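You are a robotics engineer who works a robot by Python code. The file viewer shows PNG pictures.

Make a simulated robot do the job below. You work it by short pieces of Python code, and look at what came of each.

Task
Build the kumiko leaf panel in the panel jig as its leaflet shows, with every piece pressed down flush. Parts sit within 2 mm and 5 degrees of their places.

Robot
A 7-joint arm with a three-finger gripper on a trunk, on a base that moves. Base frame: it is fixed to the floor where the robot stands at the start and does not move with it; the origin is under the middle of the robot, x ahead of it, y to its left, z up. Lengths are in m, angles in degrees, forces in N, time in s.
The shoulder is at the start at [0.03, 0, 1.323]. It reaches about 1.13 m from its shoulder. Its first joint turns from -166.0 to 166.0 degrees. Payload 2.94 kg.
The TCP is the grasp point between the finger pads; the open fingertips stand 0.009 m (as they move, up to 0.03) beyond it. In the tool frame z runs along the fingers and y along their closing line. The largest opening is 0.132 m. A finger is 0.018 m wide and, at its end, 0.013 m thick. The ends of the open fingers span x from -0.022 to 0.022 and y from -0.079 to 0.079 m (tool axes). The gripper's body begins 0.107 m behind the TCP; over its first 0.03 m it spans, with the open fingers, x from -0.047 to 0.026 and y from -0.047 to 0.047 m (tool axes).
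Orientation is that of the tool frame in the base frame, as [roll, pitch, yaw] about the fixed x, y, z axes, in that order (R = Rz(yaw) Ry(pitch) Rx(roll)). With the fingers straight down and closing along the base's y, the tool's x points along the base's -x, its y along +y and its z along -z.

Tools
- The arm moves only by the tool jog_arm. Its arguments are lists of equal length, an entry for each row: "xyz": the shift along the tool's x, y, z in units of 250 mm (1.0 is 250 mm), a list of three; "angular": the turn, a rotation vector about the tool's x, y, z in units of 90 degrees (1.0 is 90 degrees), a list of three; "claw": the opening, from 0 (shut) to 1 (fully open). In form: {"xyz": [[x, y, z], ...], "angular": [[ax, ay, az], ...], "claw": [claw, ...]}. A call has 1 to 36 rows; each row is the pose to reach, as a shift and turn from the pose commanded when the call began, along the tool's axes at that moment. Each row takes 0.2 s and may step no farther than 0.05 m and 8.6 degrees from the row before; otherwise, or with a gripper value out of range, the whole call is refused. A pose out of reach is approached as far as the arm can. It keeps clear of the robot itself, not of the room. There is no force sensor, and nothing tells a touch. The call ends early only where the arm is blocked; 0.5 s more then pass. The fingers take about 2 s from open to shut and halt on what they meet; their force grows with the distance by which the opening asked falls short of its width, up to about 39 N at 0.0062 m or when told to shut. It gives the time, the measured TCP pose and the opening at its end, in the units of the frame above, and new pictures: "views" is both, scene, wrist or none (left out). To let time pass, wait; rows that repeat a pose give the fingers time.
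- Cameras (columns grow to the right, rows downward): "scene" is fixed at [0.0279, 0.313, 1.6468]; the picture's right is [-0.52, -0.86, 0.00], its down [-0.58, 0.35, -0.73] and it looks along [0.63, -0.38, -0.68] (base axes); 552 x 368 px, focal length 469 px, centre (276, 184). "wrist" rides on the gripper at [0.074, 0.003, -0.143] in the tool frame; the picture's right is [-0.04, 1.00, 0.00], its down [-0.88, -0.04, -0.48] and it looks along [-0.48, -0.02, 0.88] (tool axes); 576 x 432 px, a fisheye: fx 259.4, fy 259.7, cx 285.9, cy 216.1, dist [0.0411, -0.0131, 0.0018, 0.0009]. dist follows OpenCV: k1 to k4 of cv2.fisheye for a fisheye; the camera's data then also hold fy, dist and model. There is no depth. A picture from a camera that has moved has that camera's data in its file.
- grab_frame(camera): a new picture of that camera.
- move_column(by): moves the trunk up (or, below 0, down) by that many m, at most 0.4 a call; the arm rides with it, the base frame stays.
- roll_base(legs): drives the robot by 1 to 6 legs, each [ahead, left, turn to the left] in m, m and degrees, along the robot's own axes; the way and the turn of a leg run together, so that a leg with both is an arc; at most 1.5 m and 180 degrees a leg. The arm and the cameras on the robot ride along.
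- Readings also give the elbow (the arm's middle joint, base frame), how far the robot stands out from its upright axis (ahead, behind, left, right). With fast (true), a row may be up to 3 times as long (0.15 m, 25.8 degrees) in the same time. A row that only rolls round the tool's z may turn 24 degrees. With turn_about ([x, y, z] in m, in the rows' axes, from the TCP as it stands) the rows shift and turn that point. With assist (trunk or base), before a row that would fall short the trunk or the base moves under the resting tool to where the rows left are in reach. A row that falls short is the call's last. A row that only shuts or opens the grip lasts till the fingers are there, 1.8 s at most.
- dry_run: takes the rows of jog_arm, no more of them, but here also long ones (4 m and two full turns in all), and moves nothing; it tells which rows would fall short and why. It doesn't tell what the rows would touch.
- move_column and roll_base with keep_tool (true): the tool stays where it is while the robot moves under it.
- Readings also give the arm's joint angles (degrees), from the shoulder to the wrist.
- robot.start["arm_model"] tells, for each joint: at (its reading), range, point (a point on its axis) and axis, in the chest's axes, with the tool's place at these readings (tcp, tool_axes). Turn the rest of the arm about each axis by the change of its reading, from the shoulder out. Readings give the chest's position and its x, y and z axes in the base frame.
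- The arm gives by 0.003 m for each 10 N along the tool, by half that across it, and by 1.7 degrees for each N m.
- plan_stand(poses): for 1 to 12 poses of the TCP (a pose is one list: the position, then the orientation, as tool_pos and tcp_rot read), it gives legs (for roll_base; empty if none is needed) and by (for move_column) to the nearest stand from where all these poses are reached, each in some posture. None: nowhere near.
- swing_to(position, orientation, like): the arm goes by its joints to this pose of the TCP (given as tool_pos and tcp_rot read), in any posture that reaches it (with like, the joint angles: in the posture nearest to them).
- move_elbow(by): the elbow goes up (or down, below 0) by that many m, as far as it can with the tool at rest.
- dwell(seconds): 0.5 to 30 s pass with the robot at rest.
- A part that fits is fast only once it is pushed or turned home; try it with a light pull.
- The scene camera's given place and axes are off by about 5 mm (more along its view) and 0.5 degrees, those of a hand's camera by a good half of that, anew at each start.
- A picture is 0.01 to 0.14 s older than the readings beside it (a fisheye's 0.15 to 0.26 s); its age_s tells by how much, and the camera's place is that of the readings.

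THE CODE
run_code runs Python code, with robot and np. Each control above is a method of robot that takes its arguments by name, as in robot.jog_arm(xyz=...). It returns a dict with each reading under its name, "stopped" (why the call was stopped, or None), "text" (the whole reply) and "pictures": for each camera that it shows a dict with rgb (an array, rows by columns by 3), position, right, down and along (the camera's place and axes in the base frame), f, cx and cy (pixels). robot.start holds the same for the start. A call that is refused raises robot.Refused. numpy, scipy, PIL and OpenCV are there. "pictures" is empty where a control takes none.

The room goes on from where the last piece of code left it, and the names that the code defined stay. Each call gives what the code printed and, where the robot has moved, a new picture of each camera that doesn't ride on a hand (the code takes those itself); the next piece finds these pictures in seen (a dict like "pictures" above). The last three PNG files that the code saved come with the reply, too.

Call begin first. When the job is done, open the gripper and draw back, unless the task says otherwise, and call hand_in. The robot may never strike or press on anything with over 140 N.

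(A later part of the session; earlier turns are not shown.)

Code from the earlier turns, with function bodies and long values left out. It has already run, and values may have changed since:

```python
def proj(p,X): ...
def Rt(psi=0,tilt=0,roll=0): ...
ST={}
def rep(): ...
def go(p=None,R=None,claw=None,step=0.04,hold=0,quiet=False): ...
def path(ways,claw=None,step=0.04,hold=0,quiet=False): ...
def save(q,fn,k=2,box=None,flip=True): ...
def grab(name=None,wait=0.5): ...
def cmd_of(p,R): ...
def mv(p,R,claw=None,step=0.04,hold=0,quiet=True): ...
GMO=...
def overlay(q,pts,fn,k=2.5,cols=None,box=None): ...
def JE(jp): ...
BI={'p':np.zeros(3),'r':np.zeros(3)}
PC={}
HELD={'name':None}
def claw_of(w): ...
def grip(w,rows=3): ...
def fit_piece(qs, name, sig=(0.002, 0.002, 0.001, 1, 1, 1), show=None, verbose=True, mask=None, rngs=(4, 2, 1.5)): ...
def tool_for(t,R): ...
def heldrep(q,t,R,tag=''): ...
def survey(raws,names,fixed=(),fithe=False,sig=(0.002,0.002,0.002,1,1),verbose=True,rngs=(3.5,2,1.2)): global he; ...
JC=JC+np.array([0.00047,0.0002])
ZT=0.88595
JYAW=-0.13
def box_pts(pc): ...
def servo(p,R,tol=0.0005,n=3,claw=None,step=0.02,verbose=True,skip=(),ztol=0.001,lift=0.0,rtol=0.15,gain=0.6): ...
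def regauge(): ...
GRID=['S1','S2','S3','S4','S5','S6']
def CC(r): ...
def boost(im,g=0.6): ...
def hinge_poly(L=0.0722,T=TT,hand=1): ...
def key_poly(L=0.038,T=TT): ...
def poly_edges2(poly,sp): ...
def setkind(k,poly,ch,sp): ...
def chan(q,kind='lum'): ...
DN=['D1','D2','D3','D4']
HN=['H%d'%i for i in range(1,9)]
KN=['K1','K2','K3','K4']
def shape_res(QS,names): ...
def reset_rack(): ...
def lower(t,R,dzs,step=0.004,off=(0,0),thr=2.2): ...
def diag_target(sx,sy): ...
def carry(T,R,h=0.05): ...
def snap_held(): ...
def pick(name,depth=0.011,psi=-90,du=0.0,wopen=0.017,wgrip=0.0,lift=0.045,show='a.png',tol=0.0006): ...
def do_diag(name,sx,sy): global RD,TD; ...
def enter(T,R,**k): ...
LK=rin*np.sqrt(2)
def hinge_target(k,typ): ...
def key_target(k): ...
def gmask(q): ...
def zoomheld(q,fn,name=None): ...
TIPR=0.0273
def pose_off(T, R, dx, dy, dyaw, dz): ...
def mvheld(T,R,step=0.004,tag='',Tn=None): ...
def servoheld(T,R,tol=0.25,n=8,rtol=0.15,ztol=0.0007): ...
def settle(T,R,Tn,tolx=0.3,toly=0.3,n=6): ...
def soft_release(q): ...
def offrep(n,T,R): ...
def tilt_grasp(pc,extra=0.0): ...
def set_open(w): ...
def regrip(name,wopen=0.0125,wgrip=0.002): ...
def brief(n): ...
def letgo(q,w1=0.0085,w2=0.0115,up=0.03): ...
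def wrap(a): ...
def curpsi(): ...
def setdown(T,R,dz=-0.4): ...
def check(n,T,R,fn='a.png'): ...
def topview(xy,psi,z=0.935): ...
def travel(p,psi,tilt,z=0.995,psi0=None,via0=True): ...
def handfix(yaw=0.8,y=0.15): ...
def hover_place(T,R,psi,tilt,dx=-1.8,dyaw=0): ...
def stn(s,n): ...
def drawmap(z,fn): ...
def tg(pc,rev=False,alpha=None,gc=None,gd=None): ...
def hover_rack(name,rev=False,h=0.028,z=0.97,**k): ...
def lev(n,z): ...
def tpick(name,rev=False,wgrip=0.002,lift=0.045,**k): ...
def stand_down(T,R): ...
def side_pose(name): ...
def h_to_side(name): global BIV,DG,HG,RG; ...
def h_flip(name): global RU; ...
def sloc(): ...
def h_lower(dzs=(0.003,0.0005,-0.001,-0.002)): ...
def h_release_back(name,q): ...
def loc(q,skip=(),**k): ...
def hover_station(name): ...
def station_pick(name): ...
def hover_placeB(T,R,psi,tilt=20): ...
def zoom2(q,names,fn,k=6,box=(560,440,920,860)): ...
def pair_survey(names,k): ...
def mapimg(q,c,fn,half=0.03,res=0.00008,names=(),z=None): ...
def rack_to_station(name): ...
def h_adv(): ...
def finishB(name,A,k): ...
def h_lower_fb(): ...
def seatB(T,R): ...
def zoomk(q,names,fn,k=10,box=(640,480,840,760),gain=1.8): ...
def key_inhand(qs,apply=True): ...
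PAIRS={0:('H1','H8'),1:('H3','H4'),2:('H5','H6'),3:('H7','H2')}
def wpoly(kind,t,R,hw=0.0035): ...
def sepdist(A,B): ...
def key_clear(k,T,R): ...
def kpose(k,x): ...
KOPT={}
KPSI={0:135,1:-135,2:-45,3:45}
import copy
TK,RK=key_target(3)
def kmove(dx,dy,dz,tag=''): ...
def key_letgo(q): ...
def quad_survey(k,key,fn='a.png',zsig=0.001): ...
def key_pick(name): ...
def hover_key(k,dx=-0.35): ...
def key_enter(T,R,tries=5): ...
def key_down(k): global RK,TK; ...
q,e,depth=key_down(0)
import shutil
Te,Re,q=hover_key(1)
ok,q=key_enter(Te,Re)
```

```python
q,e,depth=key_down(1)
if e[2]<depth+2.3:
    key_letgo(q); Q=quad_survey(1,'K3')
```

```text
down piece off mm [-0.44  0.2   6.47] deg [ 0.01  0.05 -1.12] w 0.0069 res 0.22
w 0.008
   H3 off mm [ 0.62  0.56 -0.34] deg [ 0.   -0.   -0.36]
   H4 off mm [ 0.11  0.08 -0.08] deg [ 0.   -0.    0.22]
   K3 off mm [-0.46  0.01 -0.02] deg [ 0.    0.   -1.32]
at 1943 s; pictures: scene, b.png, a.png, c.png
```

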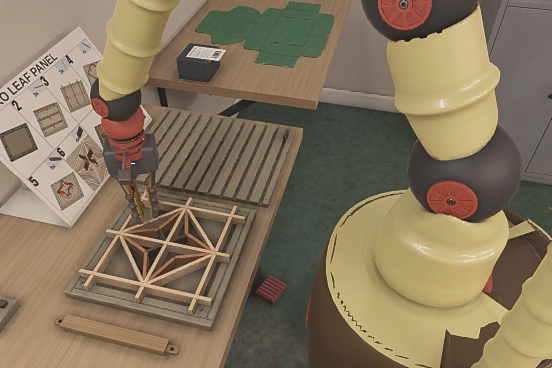

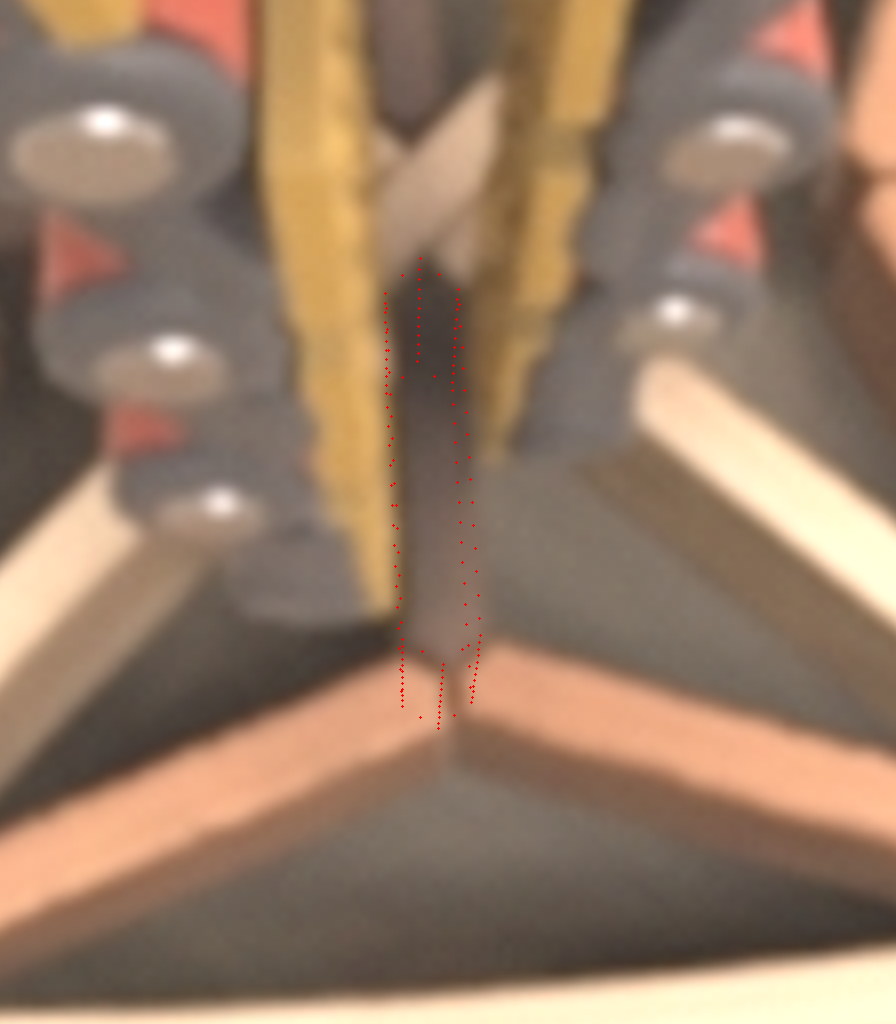

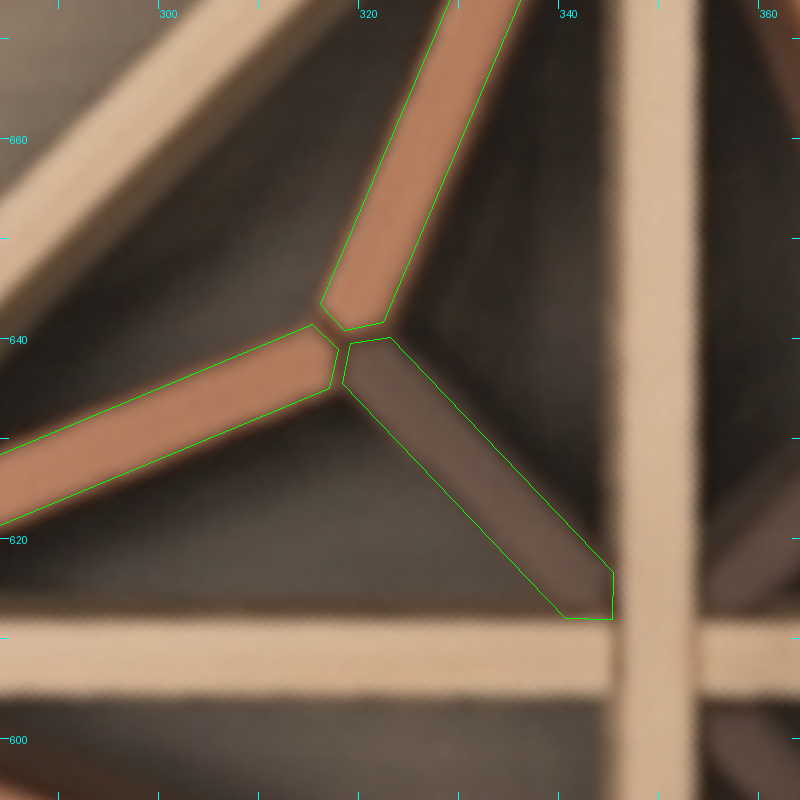

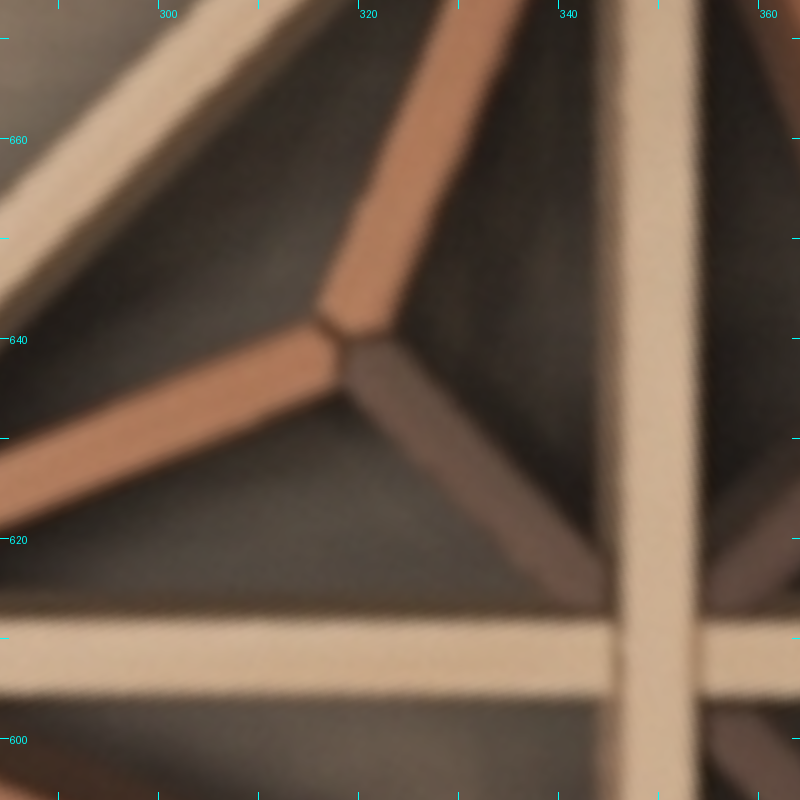

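```python
q=key_pick('K4')
shutil.copy('b.png','c.png')
Te,Re,q=hover_key(2,dx=-0.25)
ok,q=key_enter(Te,Re); print(ok)
zoomk(q,['K4','H5','H6'],'b.png',gain=1.3,box=(600,480,880,800),k=8)
```

```text
joints [57.6, 29.8, 31.0, 79.7, 0.5, 39.2, 32.1]
  servo 0 [-0.42  0.91 -0.32] [-0.12 -0.07  0.07] n 40 res 0.34 yawbias 0.14
above (array([-0.0001, -0.0008,  0.0021]), array([-0.1468, -0.062 ,  0.0941])) 0.0161
at (array([-0.0006,  0.0003,  0.0001]), array([-0.2172, -0.1194,  0.0431])) n 37
Traceback (most recent call last):
  File "code111", line 15, in tpick
    q1=loc(grab(wait=0.8),skip=(name,))
  File "code120", line 10, in loc
    return loc0(q,skip,**k)
  File "code71", line 7, in loc
    return _loc(q,skip=list(skip)+[n for n,v in PC.items() if (v['t'][0]<0.52)!=jig],**k)
  File "code26", line 62, in loc
    X,m,n=[np.vstack([a[i] for a in M]) for i in range(3)]
           ~~~~~~~~~^^^^^^^^^^^^^^^^^^^
ValueError: need at least one array to concatenate
at 1957 s; pictures: scene, a.png
```

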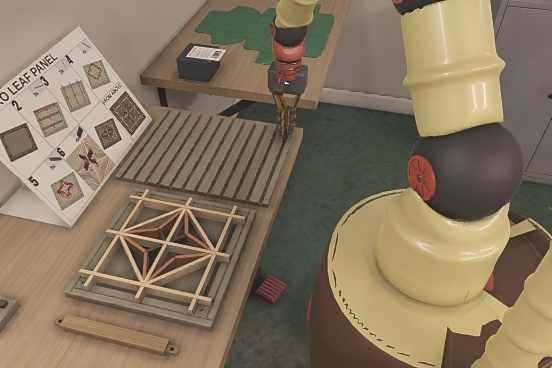

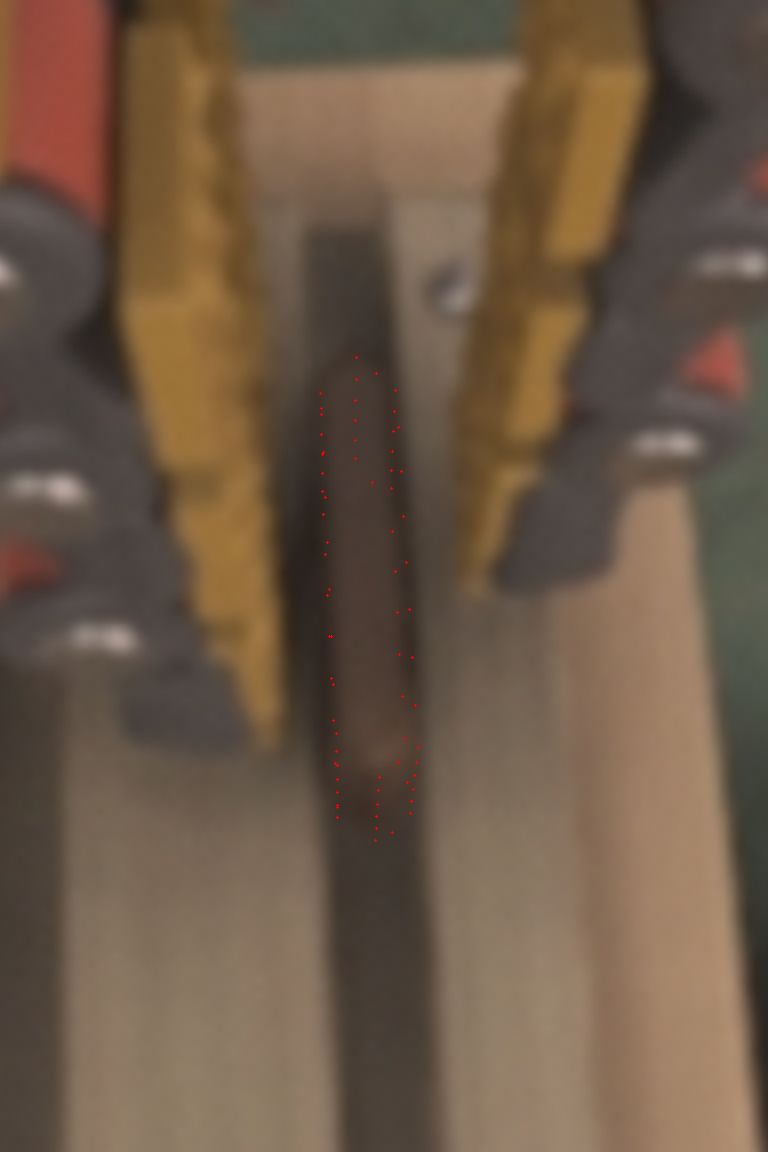

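```python
q=grab(); print('w',q['w'])
HELD['name']='K4'; HELD['R']=np.diag([-1.,1,-1]); HELD['t']=np.array([0.0068,0.0002,0.0219])
go(ST['p']+[0,0,0.012],ST['R'],step=0.003,quiet=True)
print(ST['r']['gripper_width'])
go(ST['p']+[0,0,0.028],ST['R'],step=0.012,quiet=True)
go(ST['p']+[0,0.016,0],ST['R'],quiet=True)
qs=[grab() for i in range(3)]; q=qs[0]; print('w',q['w'])
x=key_inhand(qs)
zoomk(q,['K4'],'b.png',gain=1.5,box=(660,500,820,760),k=12); print(HELD['t'])
```

```text
w 0.007
0.007
w 0.007
key in hand dx 0.68 dy -0.30 yaw 0.77 grow 0.08 dz -0.05 res by edge [np.float64(0.11), np.float64(-0.11), np.float64(0.31), np.float64(-0.24), np.float64(0.34), np.float64(-0.1), np.float64(-0.32)]
[ 0.0061 -0.0001  0.0219]
at 1962 s; pictures: scene, b.png
```

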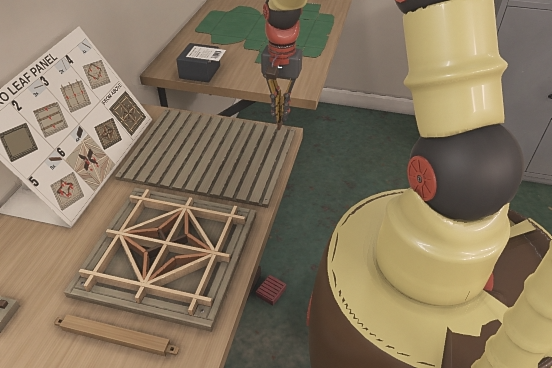

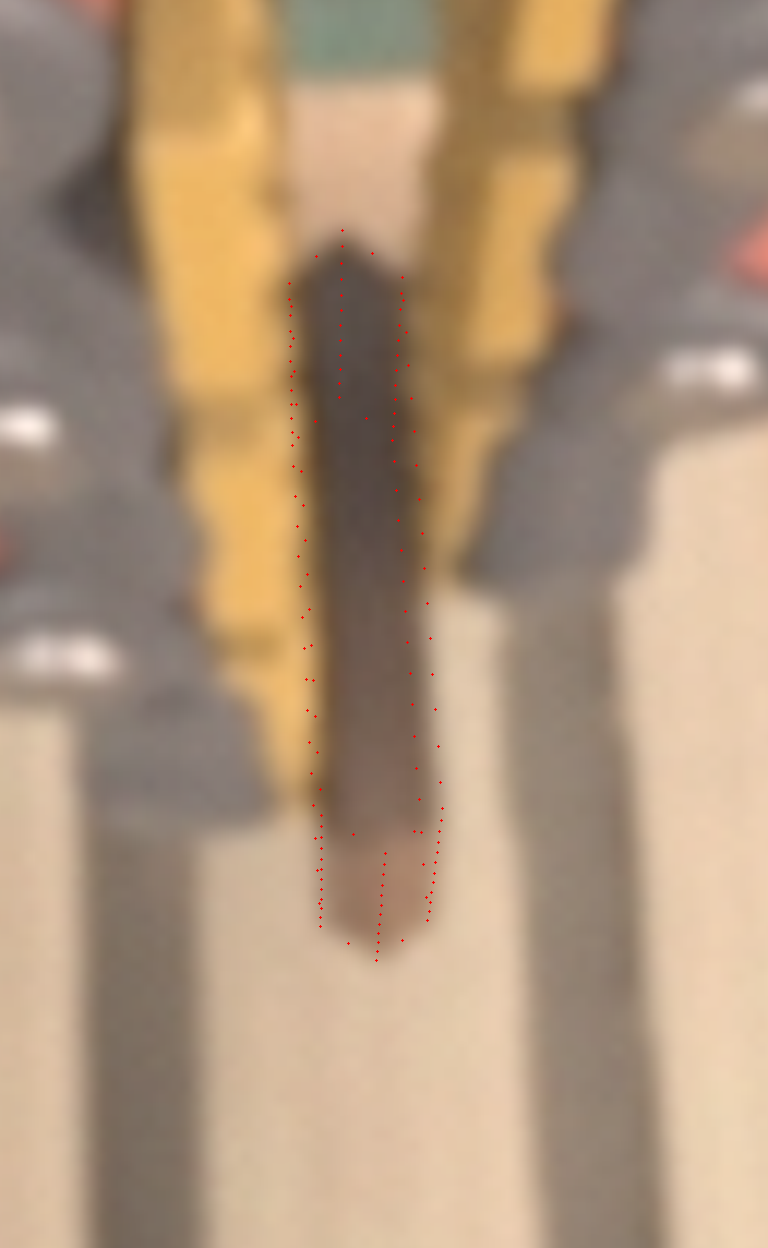

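```python
Te,Re,q=hover_key(2,dx=-0.25)
ok,q=key_enter(Te,Re); print(ok)
zoomk(q,['K4','H5','H6'],'b.png',gain=1.3,box=(600,480,880,800),k=8)
```

```text
joints [8.5, 12.7, 39.2, 100.5, -0.2, 27.4, 36.7]
 piece off mm [ 0.33 -0.26 31.95] deg [ 0.08 -0.1   0.15] w 0.007 res 0.28
t 1971.7 p [0.3371 0.5955 0.9393] err mm [2.7 1.  0.6] rot err [ 0.21 -0.08  0.  ] w 0.007 q [8.6, 15.6, 41.1, 99.2, 0.0, 23.6, 37.9]
hover piece off mm [ 0.   -0.07 25.07] deg [ 0.05 -0.2   0.14] w 0.007 res 0.29
in piece off mm [-0.11 -0.12 21.67] deg [ 0.09 -0.19  0.13] w 0.007 res 0.29
True
at 1975 s; pictures: scene, b.png
```

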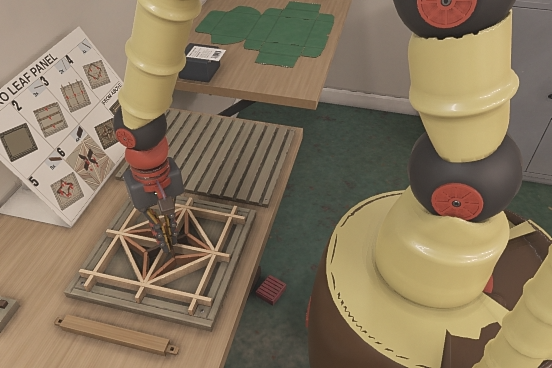

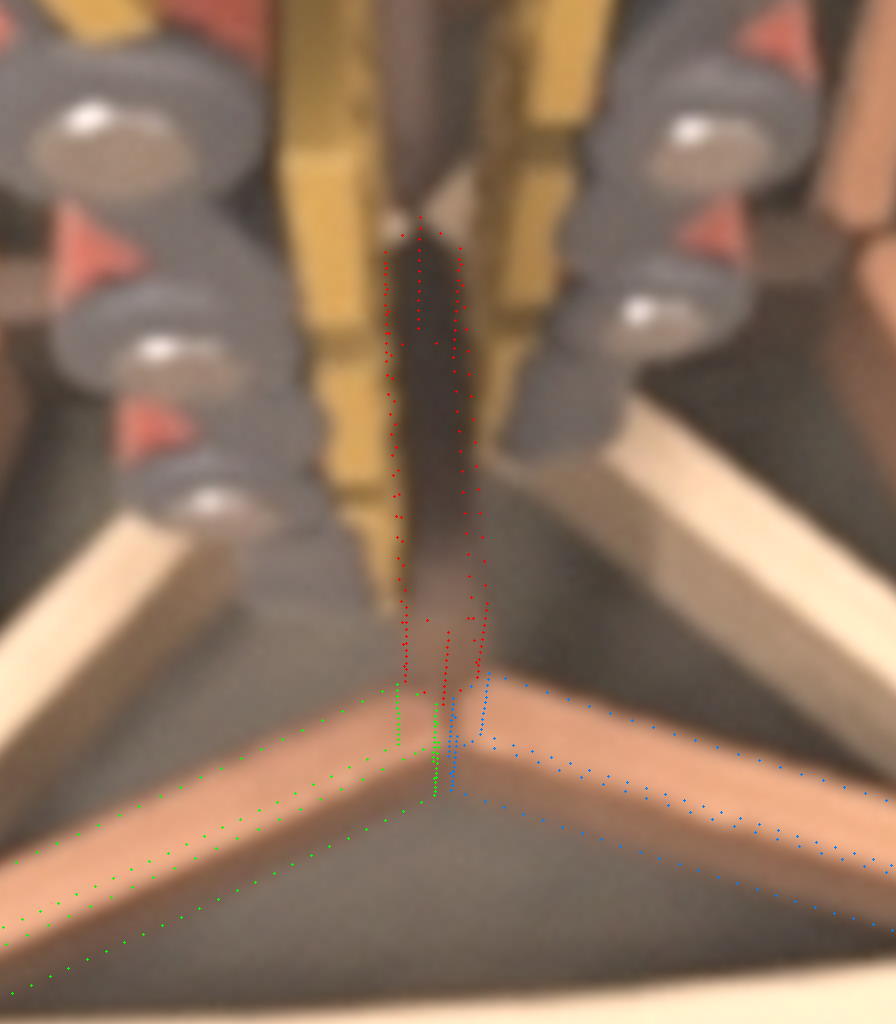

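```python
q,e,depth=key_down(2)
if e[2]<depth+2.3:
    key_letgo(q); Q=quad_survey(2,'K4')
```

```text
down piece off mm [-0.23 -0.34  6.54] deg [ 0.09 -0.17 -0.71] w 0.007 res 0.31
w 0.0079
   H5 off mm [ 0.45  0.23 -0.24] deg [ 0.   -0.01 -0.36]
   H6 off mm [-0.38 -0.42 -0.07] deg [-0.   -0.    0.28]
   K4 off mm [-0.27  0.11 -0.04] deg [-0.  -0.   0.2]
at 1986 s; pictures: scene, b.png, a.png, c.png
```

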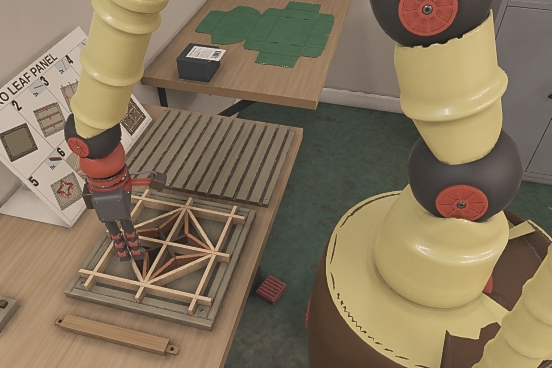

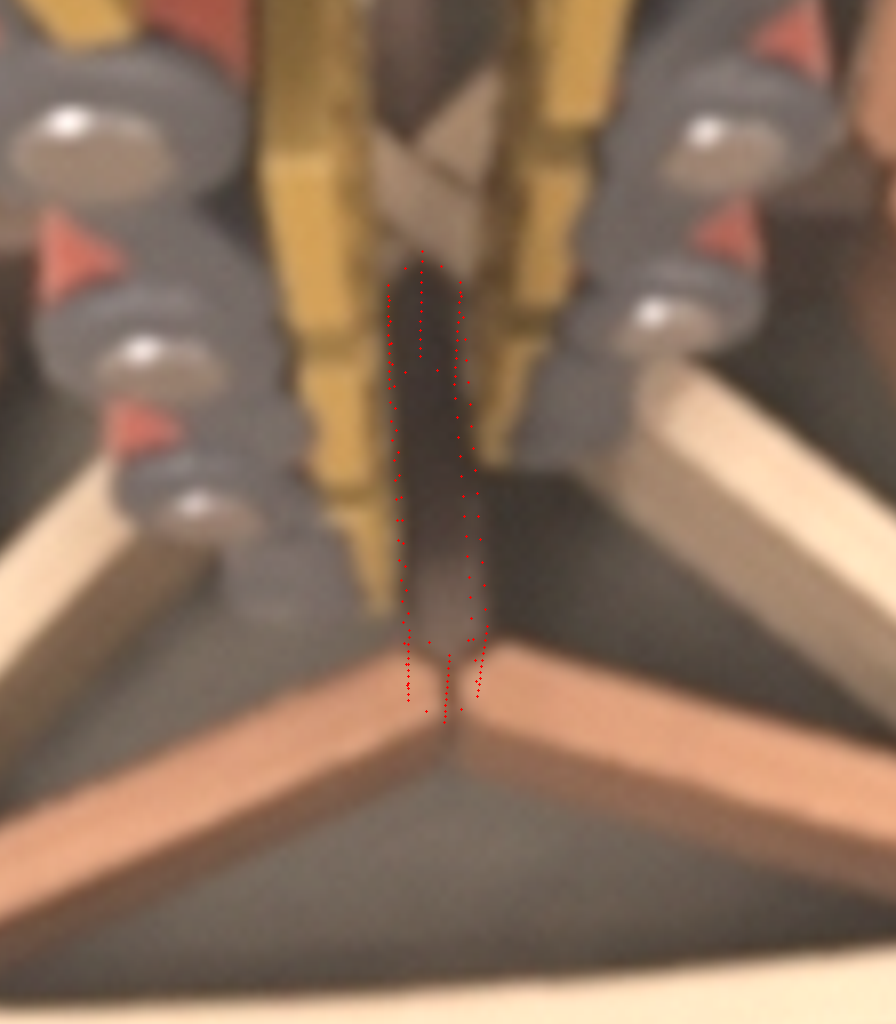

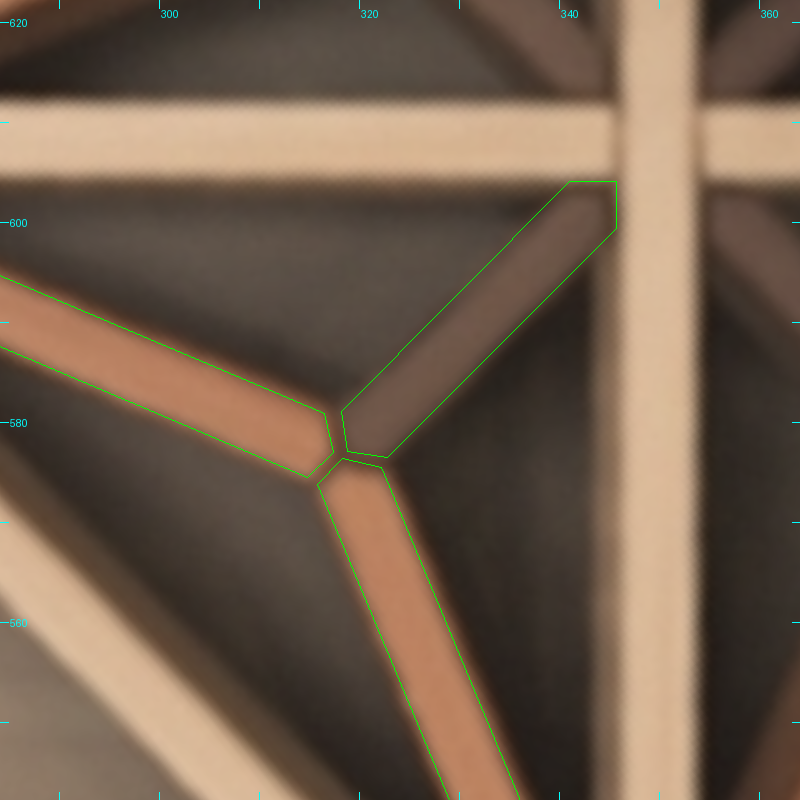

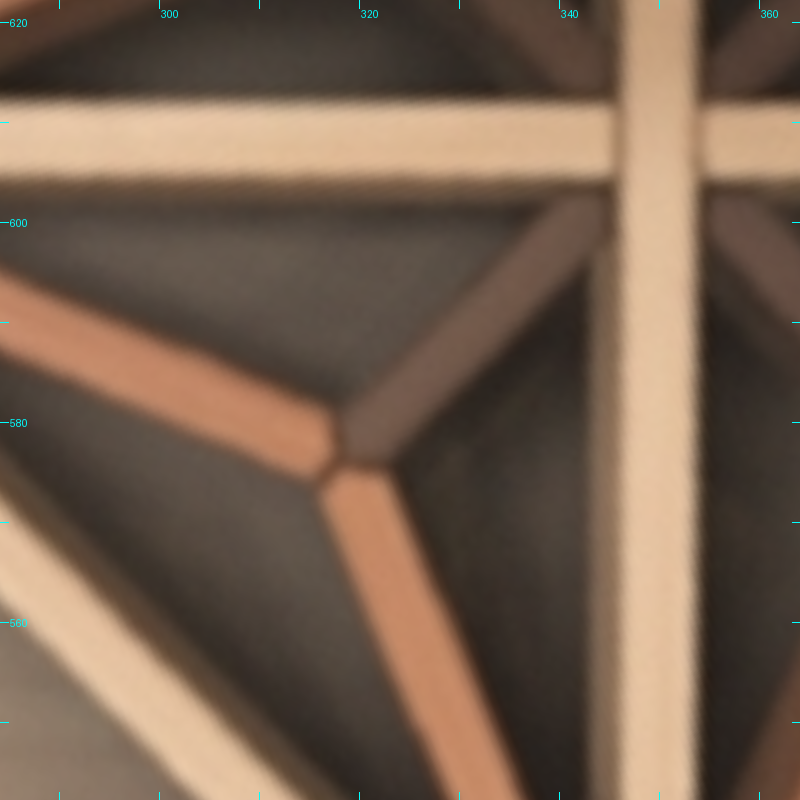

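```python
print('H7',PC['H7']['t'])
RN=Rt(-45+JYAW,0,10)
if RN[2,1]<0: RN=Rt(-45+JYAW,0,-10)
print(RN)
Tk,Rk=key_target(3)
kx=Rk[:,0]; ky=Rk[:,1]          # kx toward the centre, ky toward H7's side
I3=Tk-kx*LK/2
def npose(a,b,h,w,ztip=TIPR):
    # single finger's inner tip edge at a (mm along kx from the incentre), b (mm along ky), h mm above the top
    tip=I3+kx*a/1000+ky*b/1000; tip[2]=ZT+h/1000
    return tip-RN@np.array([0,-w/2,ztip])
p=npose(-11,2,12,0.04)
travel(p,-45,0,z=0.96)
mv(p+[0,0,0.015],RN,claw=claw_of(0.04))
set_open(0.04)
q=servo(p,RN,n=3,tol=0.0006,verbose=True)
q=loc(grab(),verbose=True); print(q['w'])
def finger_pts(q,ztip=TIPR,w=None):
    w=q['w'] if w is None else w
    P=[]
    for y in np.linspace(0,0.013,8):
        P+= [[0.009,-w/2-y,ztip],[0.022,w/2+y,ztip]]
    for x in np.linspace(-0.009,0.009,10): P+=[[x,-w/2,ztip],[x,-w/2-0.013,ztip]]
    for z in np.linspace(0,0.02,10): P+=[[0.009,-w/2,ztip-z],[0.022,w/2,ztip-z]]
    return np.array(P)@q['tR'].T+q['tp']
overlay(q,[proj(q,finger_pts(q)),proj(q,box_pts(PC['H7'])),proj(q,box_pts(PC['H2']))],'a.png',k=7,box=(560,480,940,820))
```

```text
H7 [0.3679 0.5422 0.8857]
[[-0.7087 -0.6948 -0.1225]
 [-0.7055  0.6979  0.1231]
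 [ 0.      0.1736 -0.9848]]
joints [13.8, 13.4, 40.8, 100.9, 0.7, 24.6, 30.4]
  servo 0 [-0.19  0.41 -0.82] [ 0.19 -0.27  0.25] n 540 res 0.28 yawbias 0.14
  servo 1 [ 0.25  0.14 -0.45] [ 0.26 -0.27  0.25] n 541 res 0.28 yawbias 0.31
  servo 2 [ 0.6  -0.02  0.4 ] [ 0.23 -0.2   0.23] n 544 res 0.28 yawbias 0.35
  servo 3 [-0.37 -0.43  0.18] [ 0.24 -0.22  0.24] n 541 res 0.28 yawbias 0.35
loc n 543 res 0.29 d [ 0.54 -0.51 -0.54] [-0.01  0.07 -0.  ] tp [0.3771 0.5786 0.9281]
0.038
at 1998 s; pictures: scene, a.png
```

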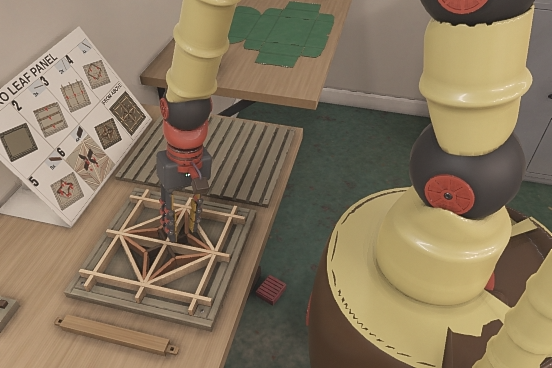

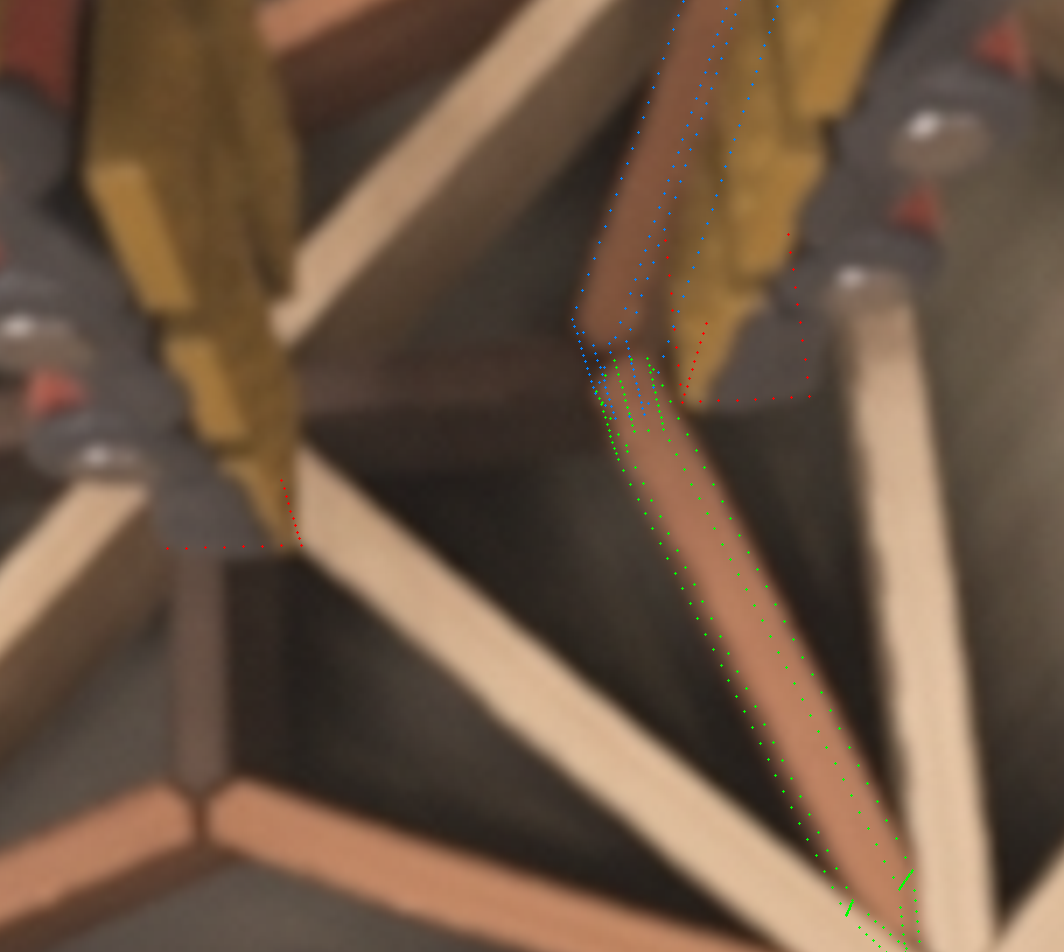

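```python
WN=0.0385
def tiprep(q):
    tip=q['tp']+q['tR']@np.array([0,-WN/2,TIPR])
    d=tip-I3
    o=np.array([d@kx,d@ky,tip[2]-ZT])*1000
    print('tip a,b,h',o.round(2)); return o
q=servo(npose(-11.9,1,4.2,WN),RN,n=5,tol=0.0003,ztol=0.0007,rtol=0.4,verbose=False,step=0.004)
tiprep(q)
mv(npose(-11.9,1,-3,WN),RN,step=0.003)
q=loc(grab(),sp=0.001); o=tiprep(q)
def shownudge(q,fn='a.png'):
    overlay(q,[proj(q,finger_pts(q)),proj(q,box_pts({'kind':'hinge','t':hinge_target(3,'A')[0],'R':hinge_target(3,'A')[1]})),proj(q,box_pts(PC['H2']))],fn,k=7,box=(560,480,940,860))
shownudge(q)
```

```text
tip a,b,h [-11.89   1.34   3.51]
tip a,b,h [-12.07   1.06  -3.42]
at 2001 s; pictures: scene, a.png
```

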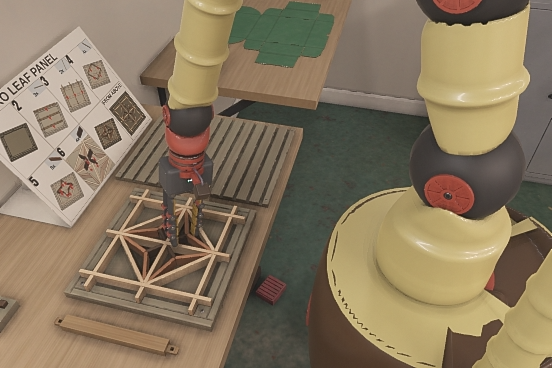

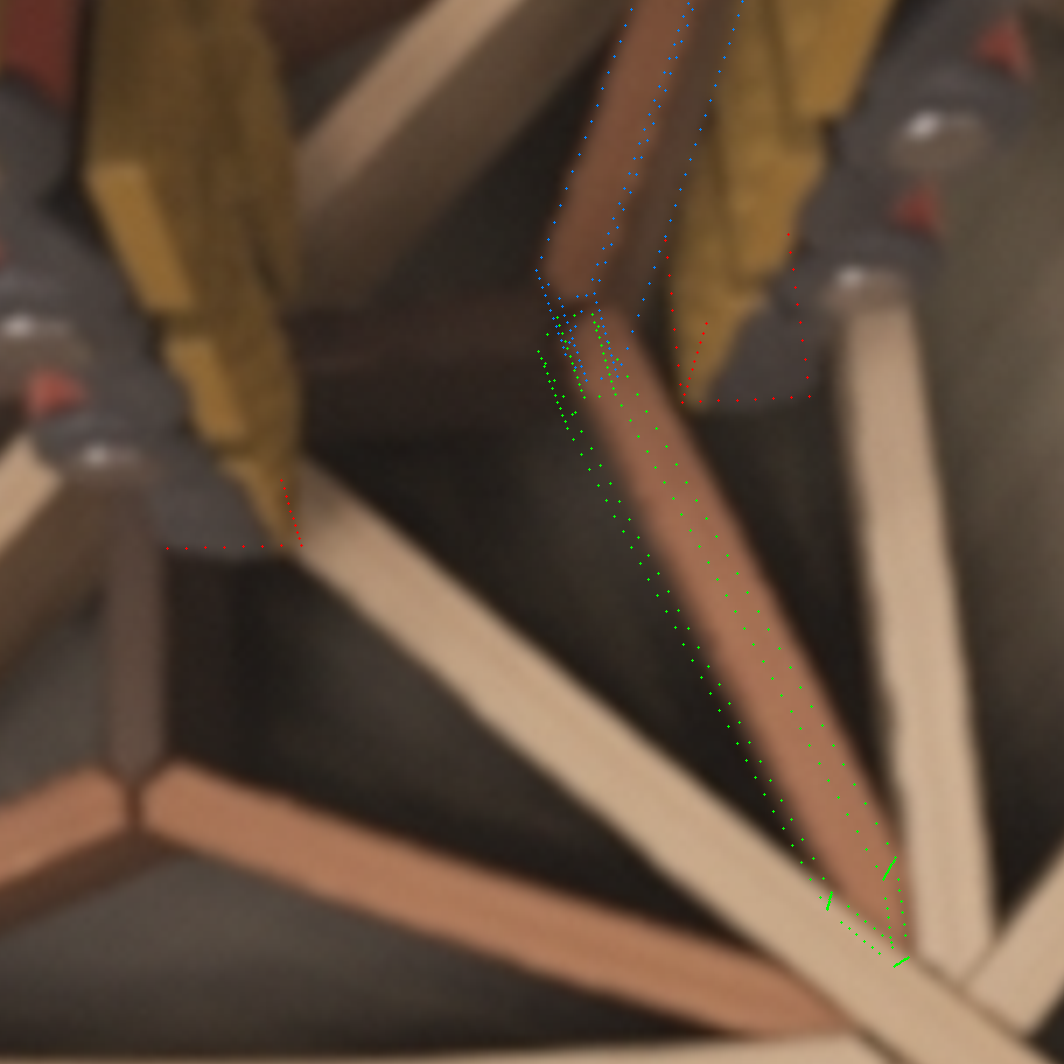

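```python
mv(npose(-8.6,1,-3,WN),RN,step=0.0007)
q=loc(grab(),sp=0.001); o=tiprep(q)
shownudge(q)
fit_piece(q,'H7',sig=(0.0005,0.002,0.0002,0.1,0.1,3),rngs=(5,3,1.5),mask=GMO); offrep('H7',*hinge_target(3,'A'))
```

```text
tip a,b,h [-8.77  1.27 -3.3 ]
fit H7 n 55 res 0.14 d [-0.18 -1.06 -0.04] [-0.   -0.    2.29] sd [0.2  0.05 0.2 ] [0.1  0.1  0.16] t [0.367  0.5428 0.8857]
   H7 off mm [ 0.6   0.15 -0.25] deg [0.01 0.   0.34]
at 2002 s; pictures: scene, a.png
```

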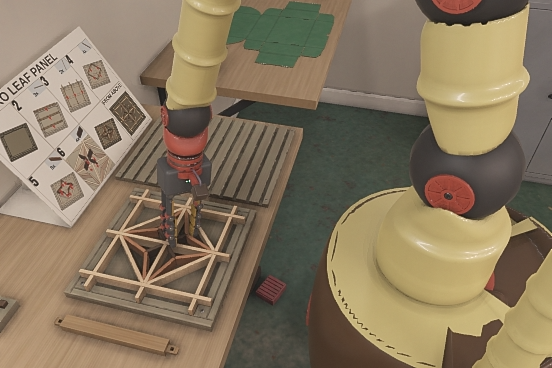

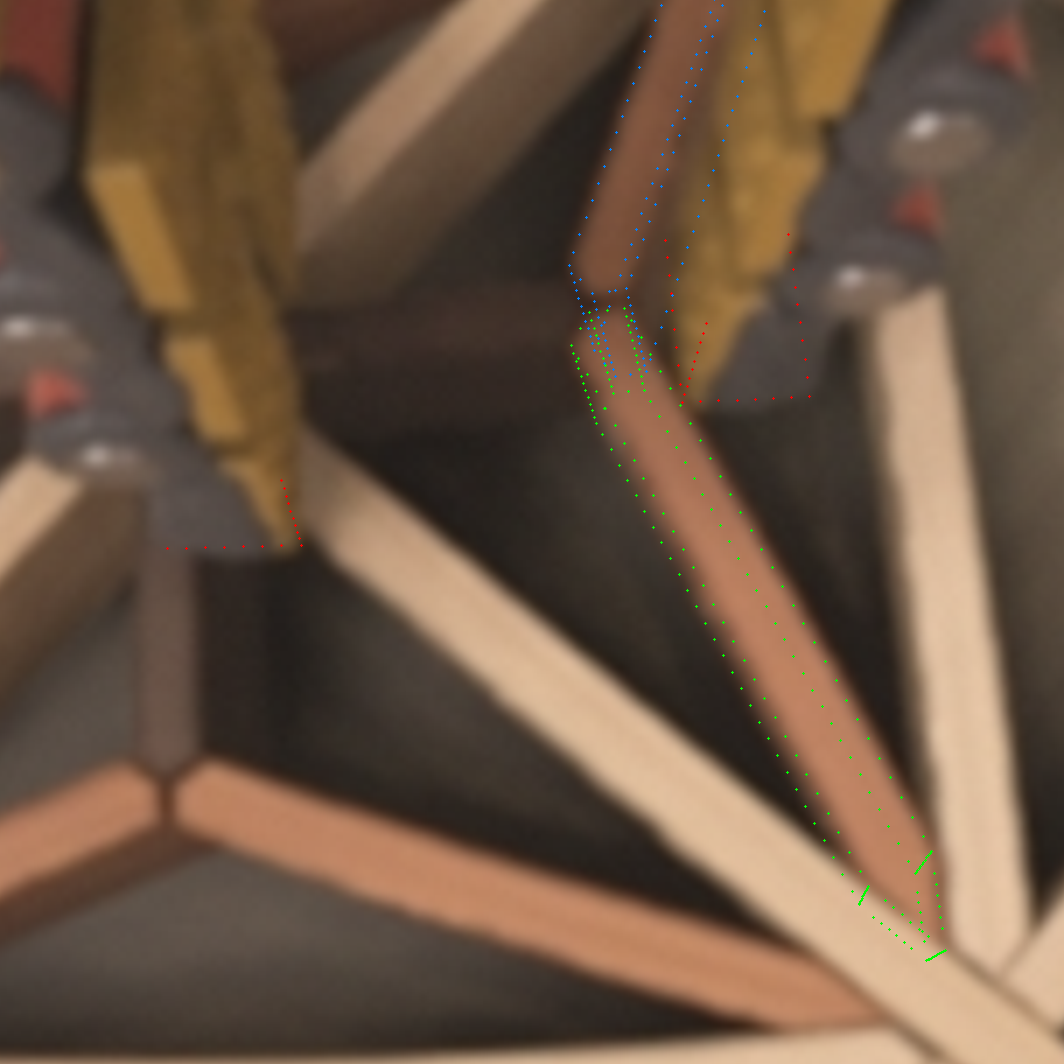

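```python
mv(npose(-11.3,1,-3,WN),RN,step=0.001)
q=loc(grab(),sp=0.001); o=tiprep(q)
shownudge(q)
fit_piece(q,'H7',sig=(0.0005,0.002,0.0002,0.1,0.1,3),rngs=(5,3,1.5),mask=GMO); offrep('H7',*hinge_target(3,'A'))
```

```text
tip a,b,h [-11.39   1.74  -3.23]
fit H7 n 56 res 0.13 d [ 0.02  0.23 -0.05] [-0.   -0.    0.11] sd [0.2  0.05 0.2 ] [0.1  0.1  0.15] t [0.3672 0.5427 0.8857]
   H7 off mm [ 0.62  0.38 -0.3 ] deg [ 0.   -0.    0.45]
at 2004 s; pictures: scene, a.png
```

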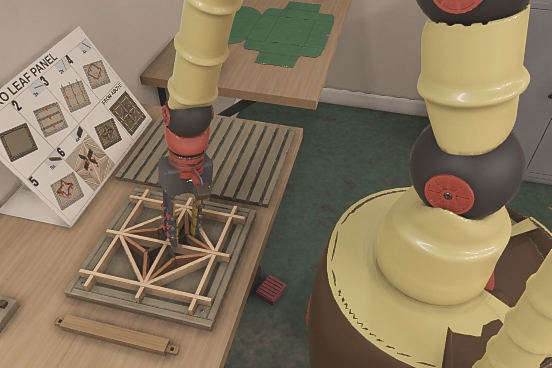

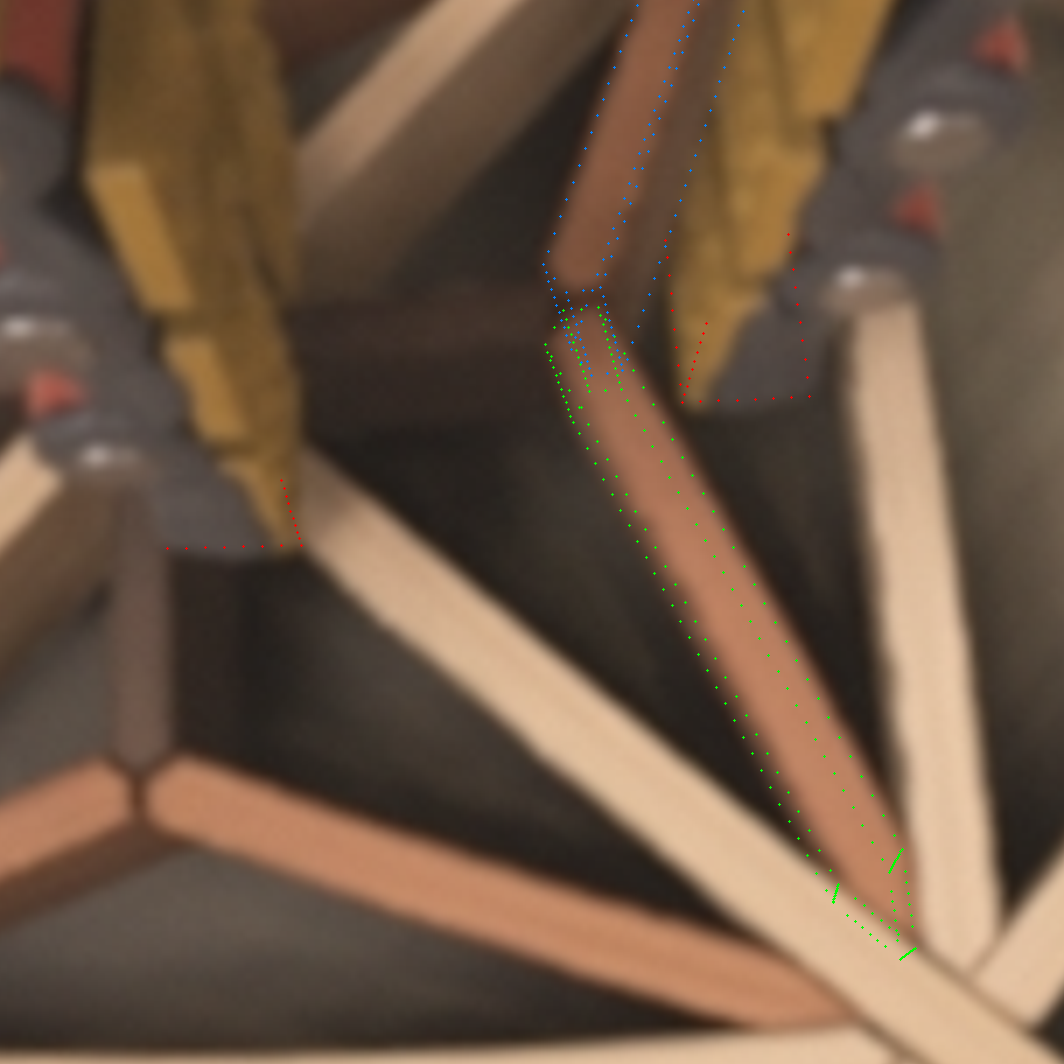

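```python
go(ST['p']+[0,0,0.012],ST['R'],step=0.004,quiet=True)
go(ST['p']+[0,0,0.03],ST['R'],quiet=True)
mv([JC[0],JC[1],0.97],Rt(-45,0),claw=1.0,hold=6)
def full_views():
    L=[(0.0,0.0,0.95,-45),(0.03,0.03,0.93,-90),(-0.03,0.03,0.95,-135),(0.0,-0.04,0.93,-160),(0.0,0.05,0.95,-90),(0.0,0.04,0.93,0),(-0.04,0.0,0.93,45),(-0.04,0.0,0.95,90),(0.0,-0.03,0.93,135),(0.05,0.0,0.93,90),(0,-0.05,0.93,0),(-0.05,0,0.93,-90)]
    out=[]
    for x,y,z,psi in L:
        ps=curpsi(); a=ST['p']-BI['p']
        n=max(1,int(np.ceil(abs(psi-ps)/60)))
        path([cmd_of(a+(np.array([JC[0]+x,JC[1]+y,z])-a)*i/n,Rt(ps+(psi-ps)*i/n,0)) for i in range(1,n+1)],quiet=True)
        out.append(grab()['raw'])
    return out
VF=full_views()
INF=DN+HN+KN
Q=survey(VF,INF,fixed=GRID,sig=(0.002,0.002,0.002,1,2),verbose=True)
KQ={'K1':3,'K2':0,'K3':1,'K4':2}
def report():
    for k in range(4):
        offrep(PAIRS[k][0],*hinge_target(k,'A')); offrep(PAIRS[k][1],*hinge_target(k,'B'))
    for n,k in KQ.items(): offrep(n,*key_target(k))
report()
save(Q[0],'a.png',2)
```

```text
res 0.17 n 15835
   D1 jig xyz mm [-53.13  53.6   -0.43] yaw 45.11 slope -0.01
   D2 jig xyz mm [54.01 52.97 -0.48] yaw 134.68 slope 0.10
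   D3 jig xyz mm [-53.68 -53.38  -0.47] yaw 134.84 slope -0.11
   D4 jig xyz mm [ 53.25 -53.88  -0.36] yaw 44.97 slope 0.15
   H1 jig xyz mm [65.33 17.26 -0.51] yaw -22.77 slope -0.11
   H2 jig xyz mm [ 65.66 -17.37  -0.42] yaw 22.19 slope -0.04
   H3 jig xyz mm [-17.65  65.42  -0.49] yaw 67.07 slope -0.05
   H4 jig xyz mm [-64.56  17.35  -0.41] yaw -157.46 slope -0.04
   H5 jig xyz mm [-65.22 -17.48  -0.53] yaw 157.11 slope 0.05
   H6 jig xyz mm [-18.02 -64.29  -0.45] yaw -67.27 slope 0.19
   H7 jig xyz mm [ 17.42 -65.41  -0.44] yaw -112.09 slope -0.19
   H8 jig xyz mm [17.42 65.63 -0.46] yaw 112.31 slope -0.11
   K1 jig xyz mm [ 17.16 -17.18  -0.67] yaw 134.48 slope -0.16
   K2 jig xyz mm [17.08 15.82 -0.6 ] yaw -136.57 slope -0.43
   K3 jig xyz mm [-17.69  17.62  -0.36] yaw -46.01 slope 0.09
   K4 jig xyz mm [-17.43 -17.63  -0.17] yaw 45.03 slope 0.74
   H1 off mm [ 0.77  0.24 -0.51] deg [ 0.    0.11 -0.27]
   H8 off mm [ 0.99 -0.51 -0.46] deg [ 0.    0.11 -0.19]
   H3 off mm [ 0.7   0.64 -0.49] deg [ 0.    0.05 -0.43]
   H4 off mm [ 0.02 -0.04 -0.41] deg [-0.    0.04  0.04]
   H5 off mm [ 0.58  0.41 -0.53] deg [ 0.   -0.05 -0.39]
   H6 off mm [-0.49 -0.55 -0.45] deg [ 0.   -0.19  0.23]
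   H7 off mm [ 0.78  0.43 -0.44] deg [0.   0.19 0.41]
   H2 off mm [ 1.03 -0.47 -0.42] deg [-0.01  0.04 -0.31]
   K1 off mm [ 0.22  0.02 -0.67] deg [ 0.    0.16 -0.52]
   K2 off mm [ 1.24  0.88 -0.6 ] deg [ 0.01  0.43 -1.57]
   K3 off mm [-0.46 -0.05 -0.36] deg [-0.   -0.09 -1.01]
   K4 off mm [-0.29 -0.14 -0.17] deg [ 0.   -0.74  0.03]
at 2039 s; pictures: scene, a.png
```

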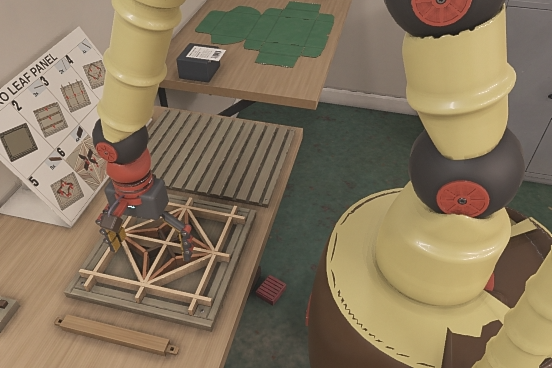

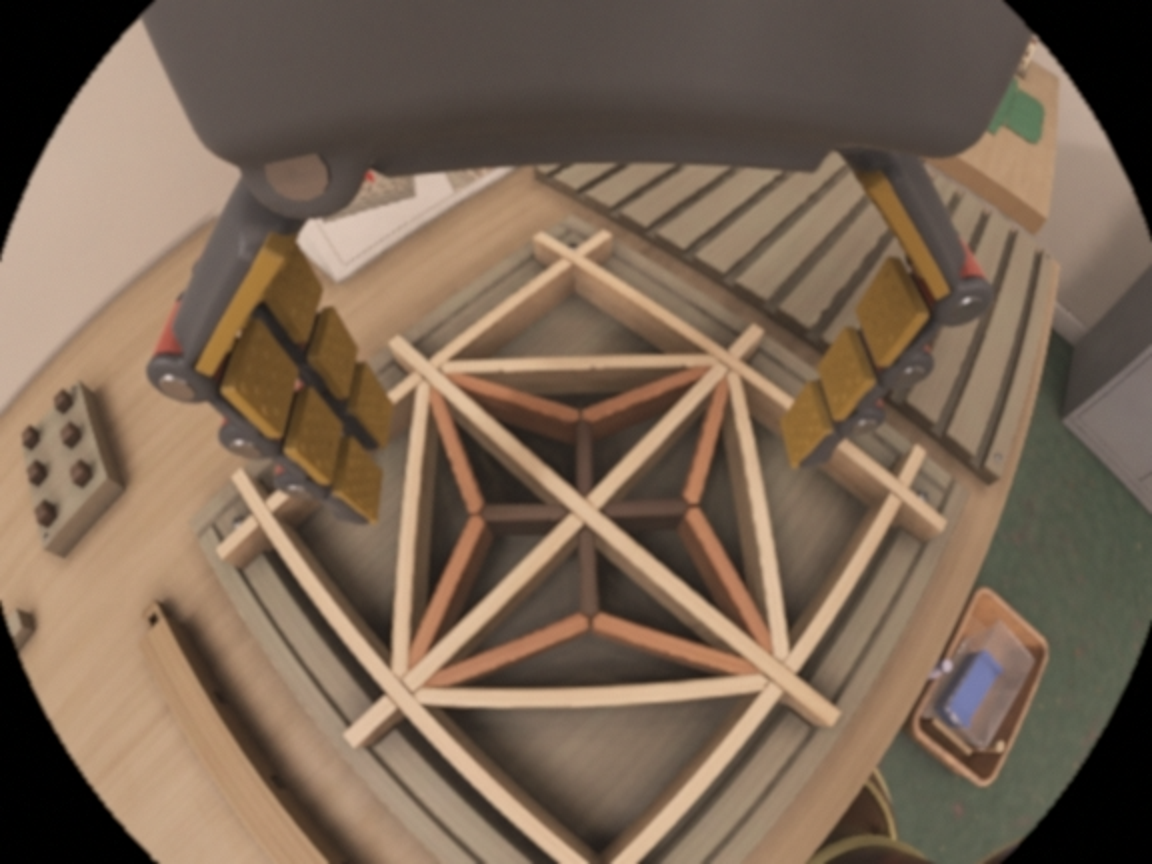

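```python
PCsave=copy.deepcopy(PC)
Q=survey(VF,GRID,fixed=INF,sig=(0.002,0.002,0.002,1,1),verbose=True)
for n in GRID: print(n,PC[n]['kind'],((PC[n]['t']-PCsave[n]['t'])*1000).round(2))
PCg=copy.deepcopy(PC)
for n in GRID: PC[n]=copy.deepcopy(PCsave[n])
```

```text
res 0.16 n 15660
   S1 jig xyz mm [106.64  -0.1   -0.19] yaw 90.08 slope 0.09
   S2 jig xyz mm [-0.01  0.04 -0.14] yaw 90.02 slope -0.00
   S3 jig xyz mm [-106.32    0.13   -0.1 ] yaw 90.05 slope -0.08
   S4 jig xyz mm [   0.2  -106.44   -0.07] yaw 0.03 slope 0.01
   S5 jig xyz mm [ 0.24 -0.03 -0.08] yaw -0.03 slope -0.04
   S6 jig xyz mm [  0.08 106.55  -0.11] yaw 0.03 slope -0.08
S1 down [ 0.29 -0.1  -0.19]
S2 down [-0.11  0.04 -0.14]
S3 down [ 0.03  0.13 -0.1 ]
S4 up [ 0.2  -0.09 -0.07]
S5 up [ 0.24 -0.03 -0.08]
S6 up [ 0.08  0.2  -0.11]
at 2039 s; pictures: none, as the robot has not moved
```

```python
def press_at(tip,psi,roll,yoff,over=4.2,tag=''):
    # tip: point on the top level under tool point (0,yoff,TIPR)
    R=Rt(psi,0,roll)
    def P(h): return np.array([tip[0],tip[1],ZT+h/1000])-R@np.array([0,yoff,TIPR])
    q=servo(P(3.0),R,n=3,tol=0.0006,ztol=0.0008,rtol=0.5,verbose=False,step=0.01)
    mv(P(-0.4-over),R,step=0.0015,hold=2)
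    q=loc(grab(),sp=0.001)
    t=q['tp']+q['tR']@np.array([0,yoff,TIPR])
    print(tag,'pressed: tip h %.2f'%((t[2]-ZT)*1000),'xy off',((t[:2]-tip[:2])*1000).round(2),'stopped',ST['r']['stopped'])
    mv(P(4.0),R,step=0.002)
    return q
def press_quad(k):
    Tk,Rk=key_target(k); kx=Rk[:,0]; I=Tk-kx*LK/2
    psi=wrap(225+90*k+JYAW)
    c=I+kx*0.005
    travel(c,psi,0,z=0.945)
    if ST['r']['gripper_width']>0.004: grip(0.001,8)
    s=1 if Rt(psi,0,2)[2,1]>0 else -1     # s*roll>0 lifts the two-finger side
    press_at(c-kx*0.007,psi,-2*s,0.007,tag='hinges %d'%k)
    q=press_at(c+kx*0.012,psi,3*s,-0.012,tag='key %d'%k)
    return q
mv([ST['p'][0]-BI['p'][0],ST['p'][1]-BI['p'][1],0.96],ST['R']); grip(0.001,10)
print(ST['r']['gripper_width'])
q=press_quad(1)
save(q,'b.png',2)
set_open(0.017)
Q=quad_survey(1,'K3')
```

```text
0.0
joints [6.4, 20.4, 38.2, 94.2, 0.4, 27.2, 38.1]
hinges 1 pressed: tip h -2.40 xy off [ 0.15 -0.32] stopped None
key 1 pressed: tip h -2.74 xy off [0.22 0.53] stopped None
   H3 off mm [ 0.69  0.66 -0.52] deg [ 0.    0.05 -0.72]
   H4 off mm [ 0.09 -0.29 -0.45] deg [-0.    0.04  0.21]
   K3 off mm [-0.51  0.16 -0.4 ] deg [-0.   -0.09 -0.93]
at 2066 s; pictures: scene, b.png, a.png, c.png
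```

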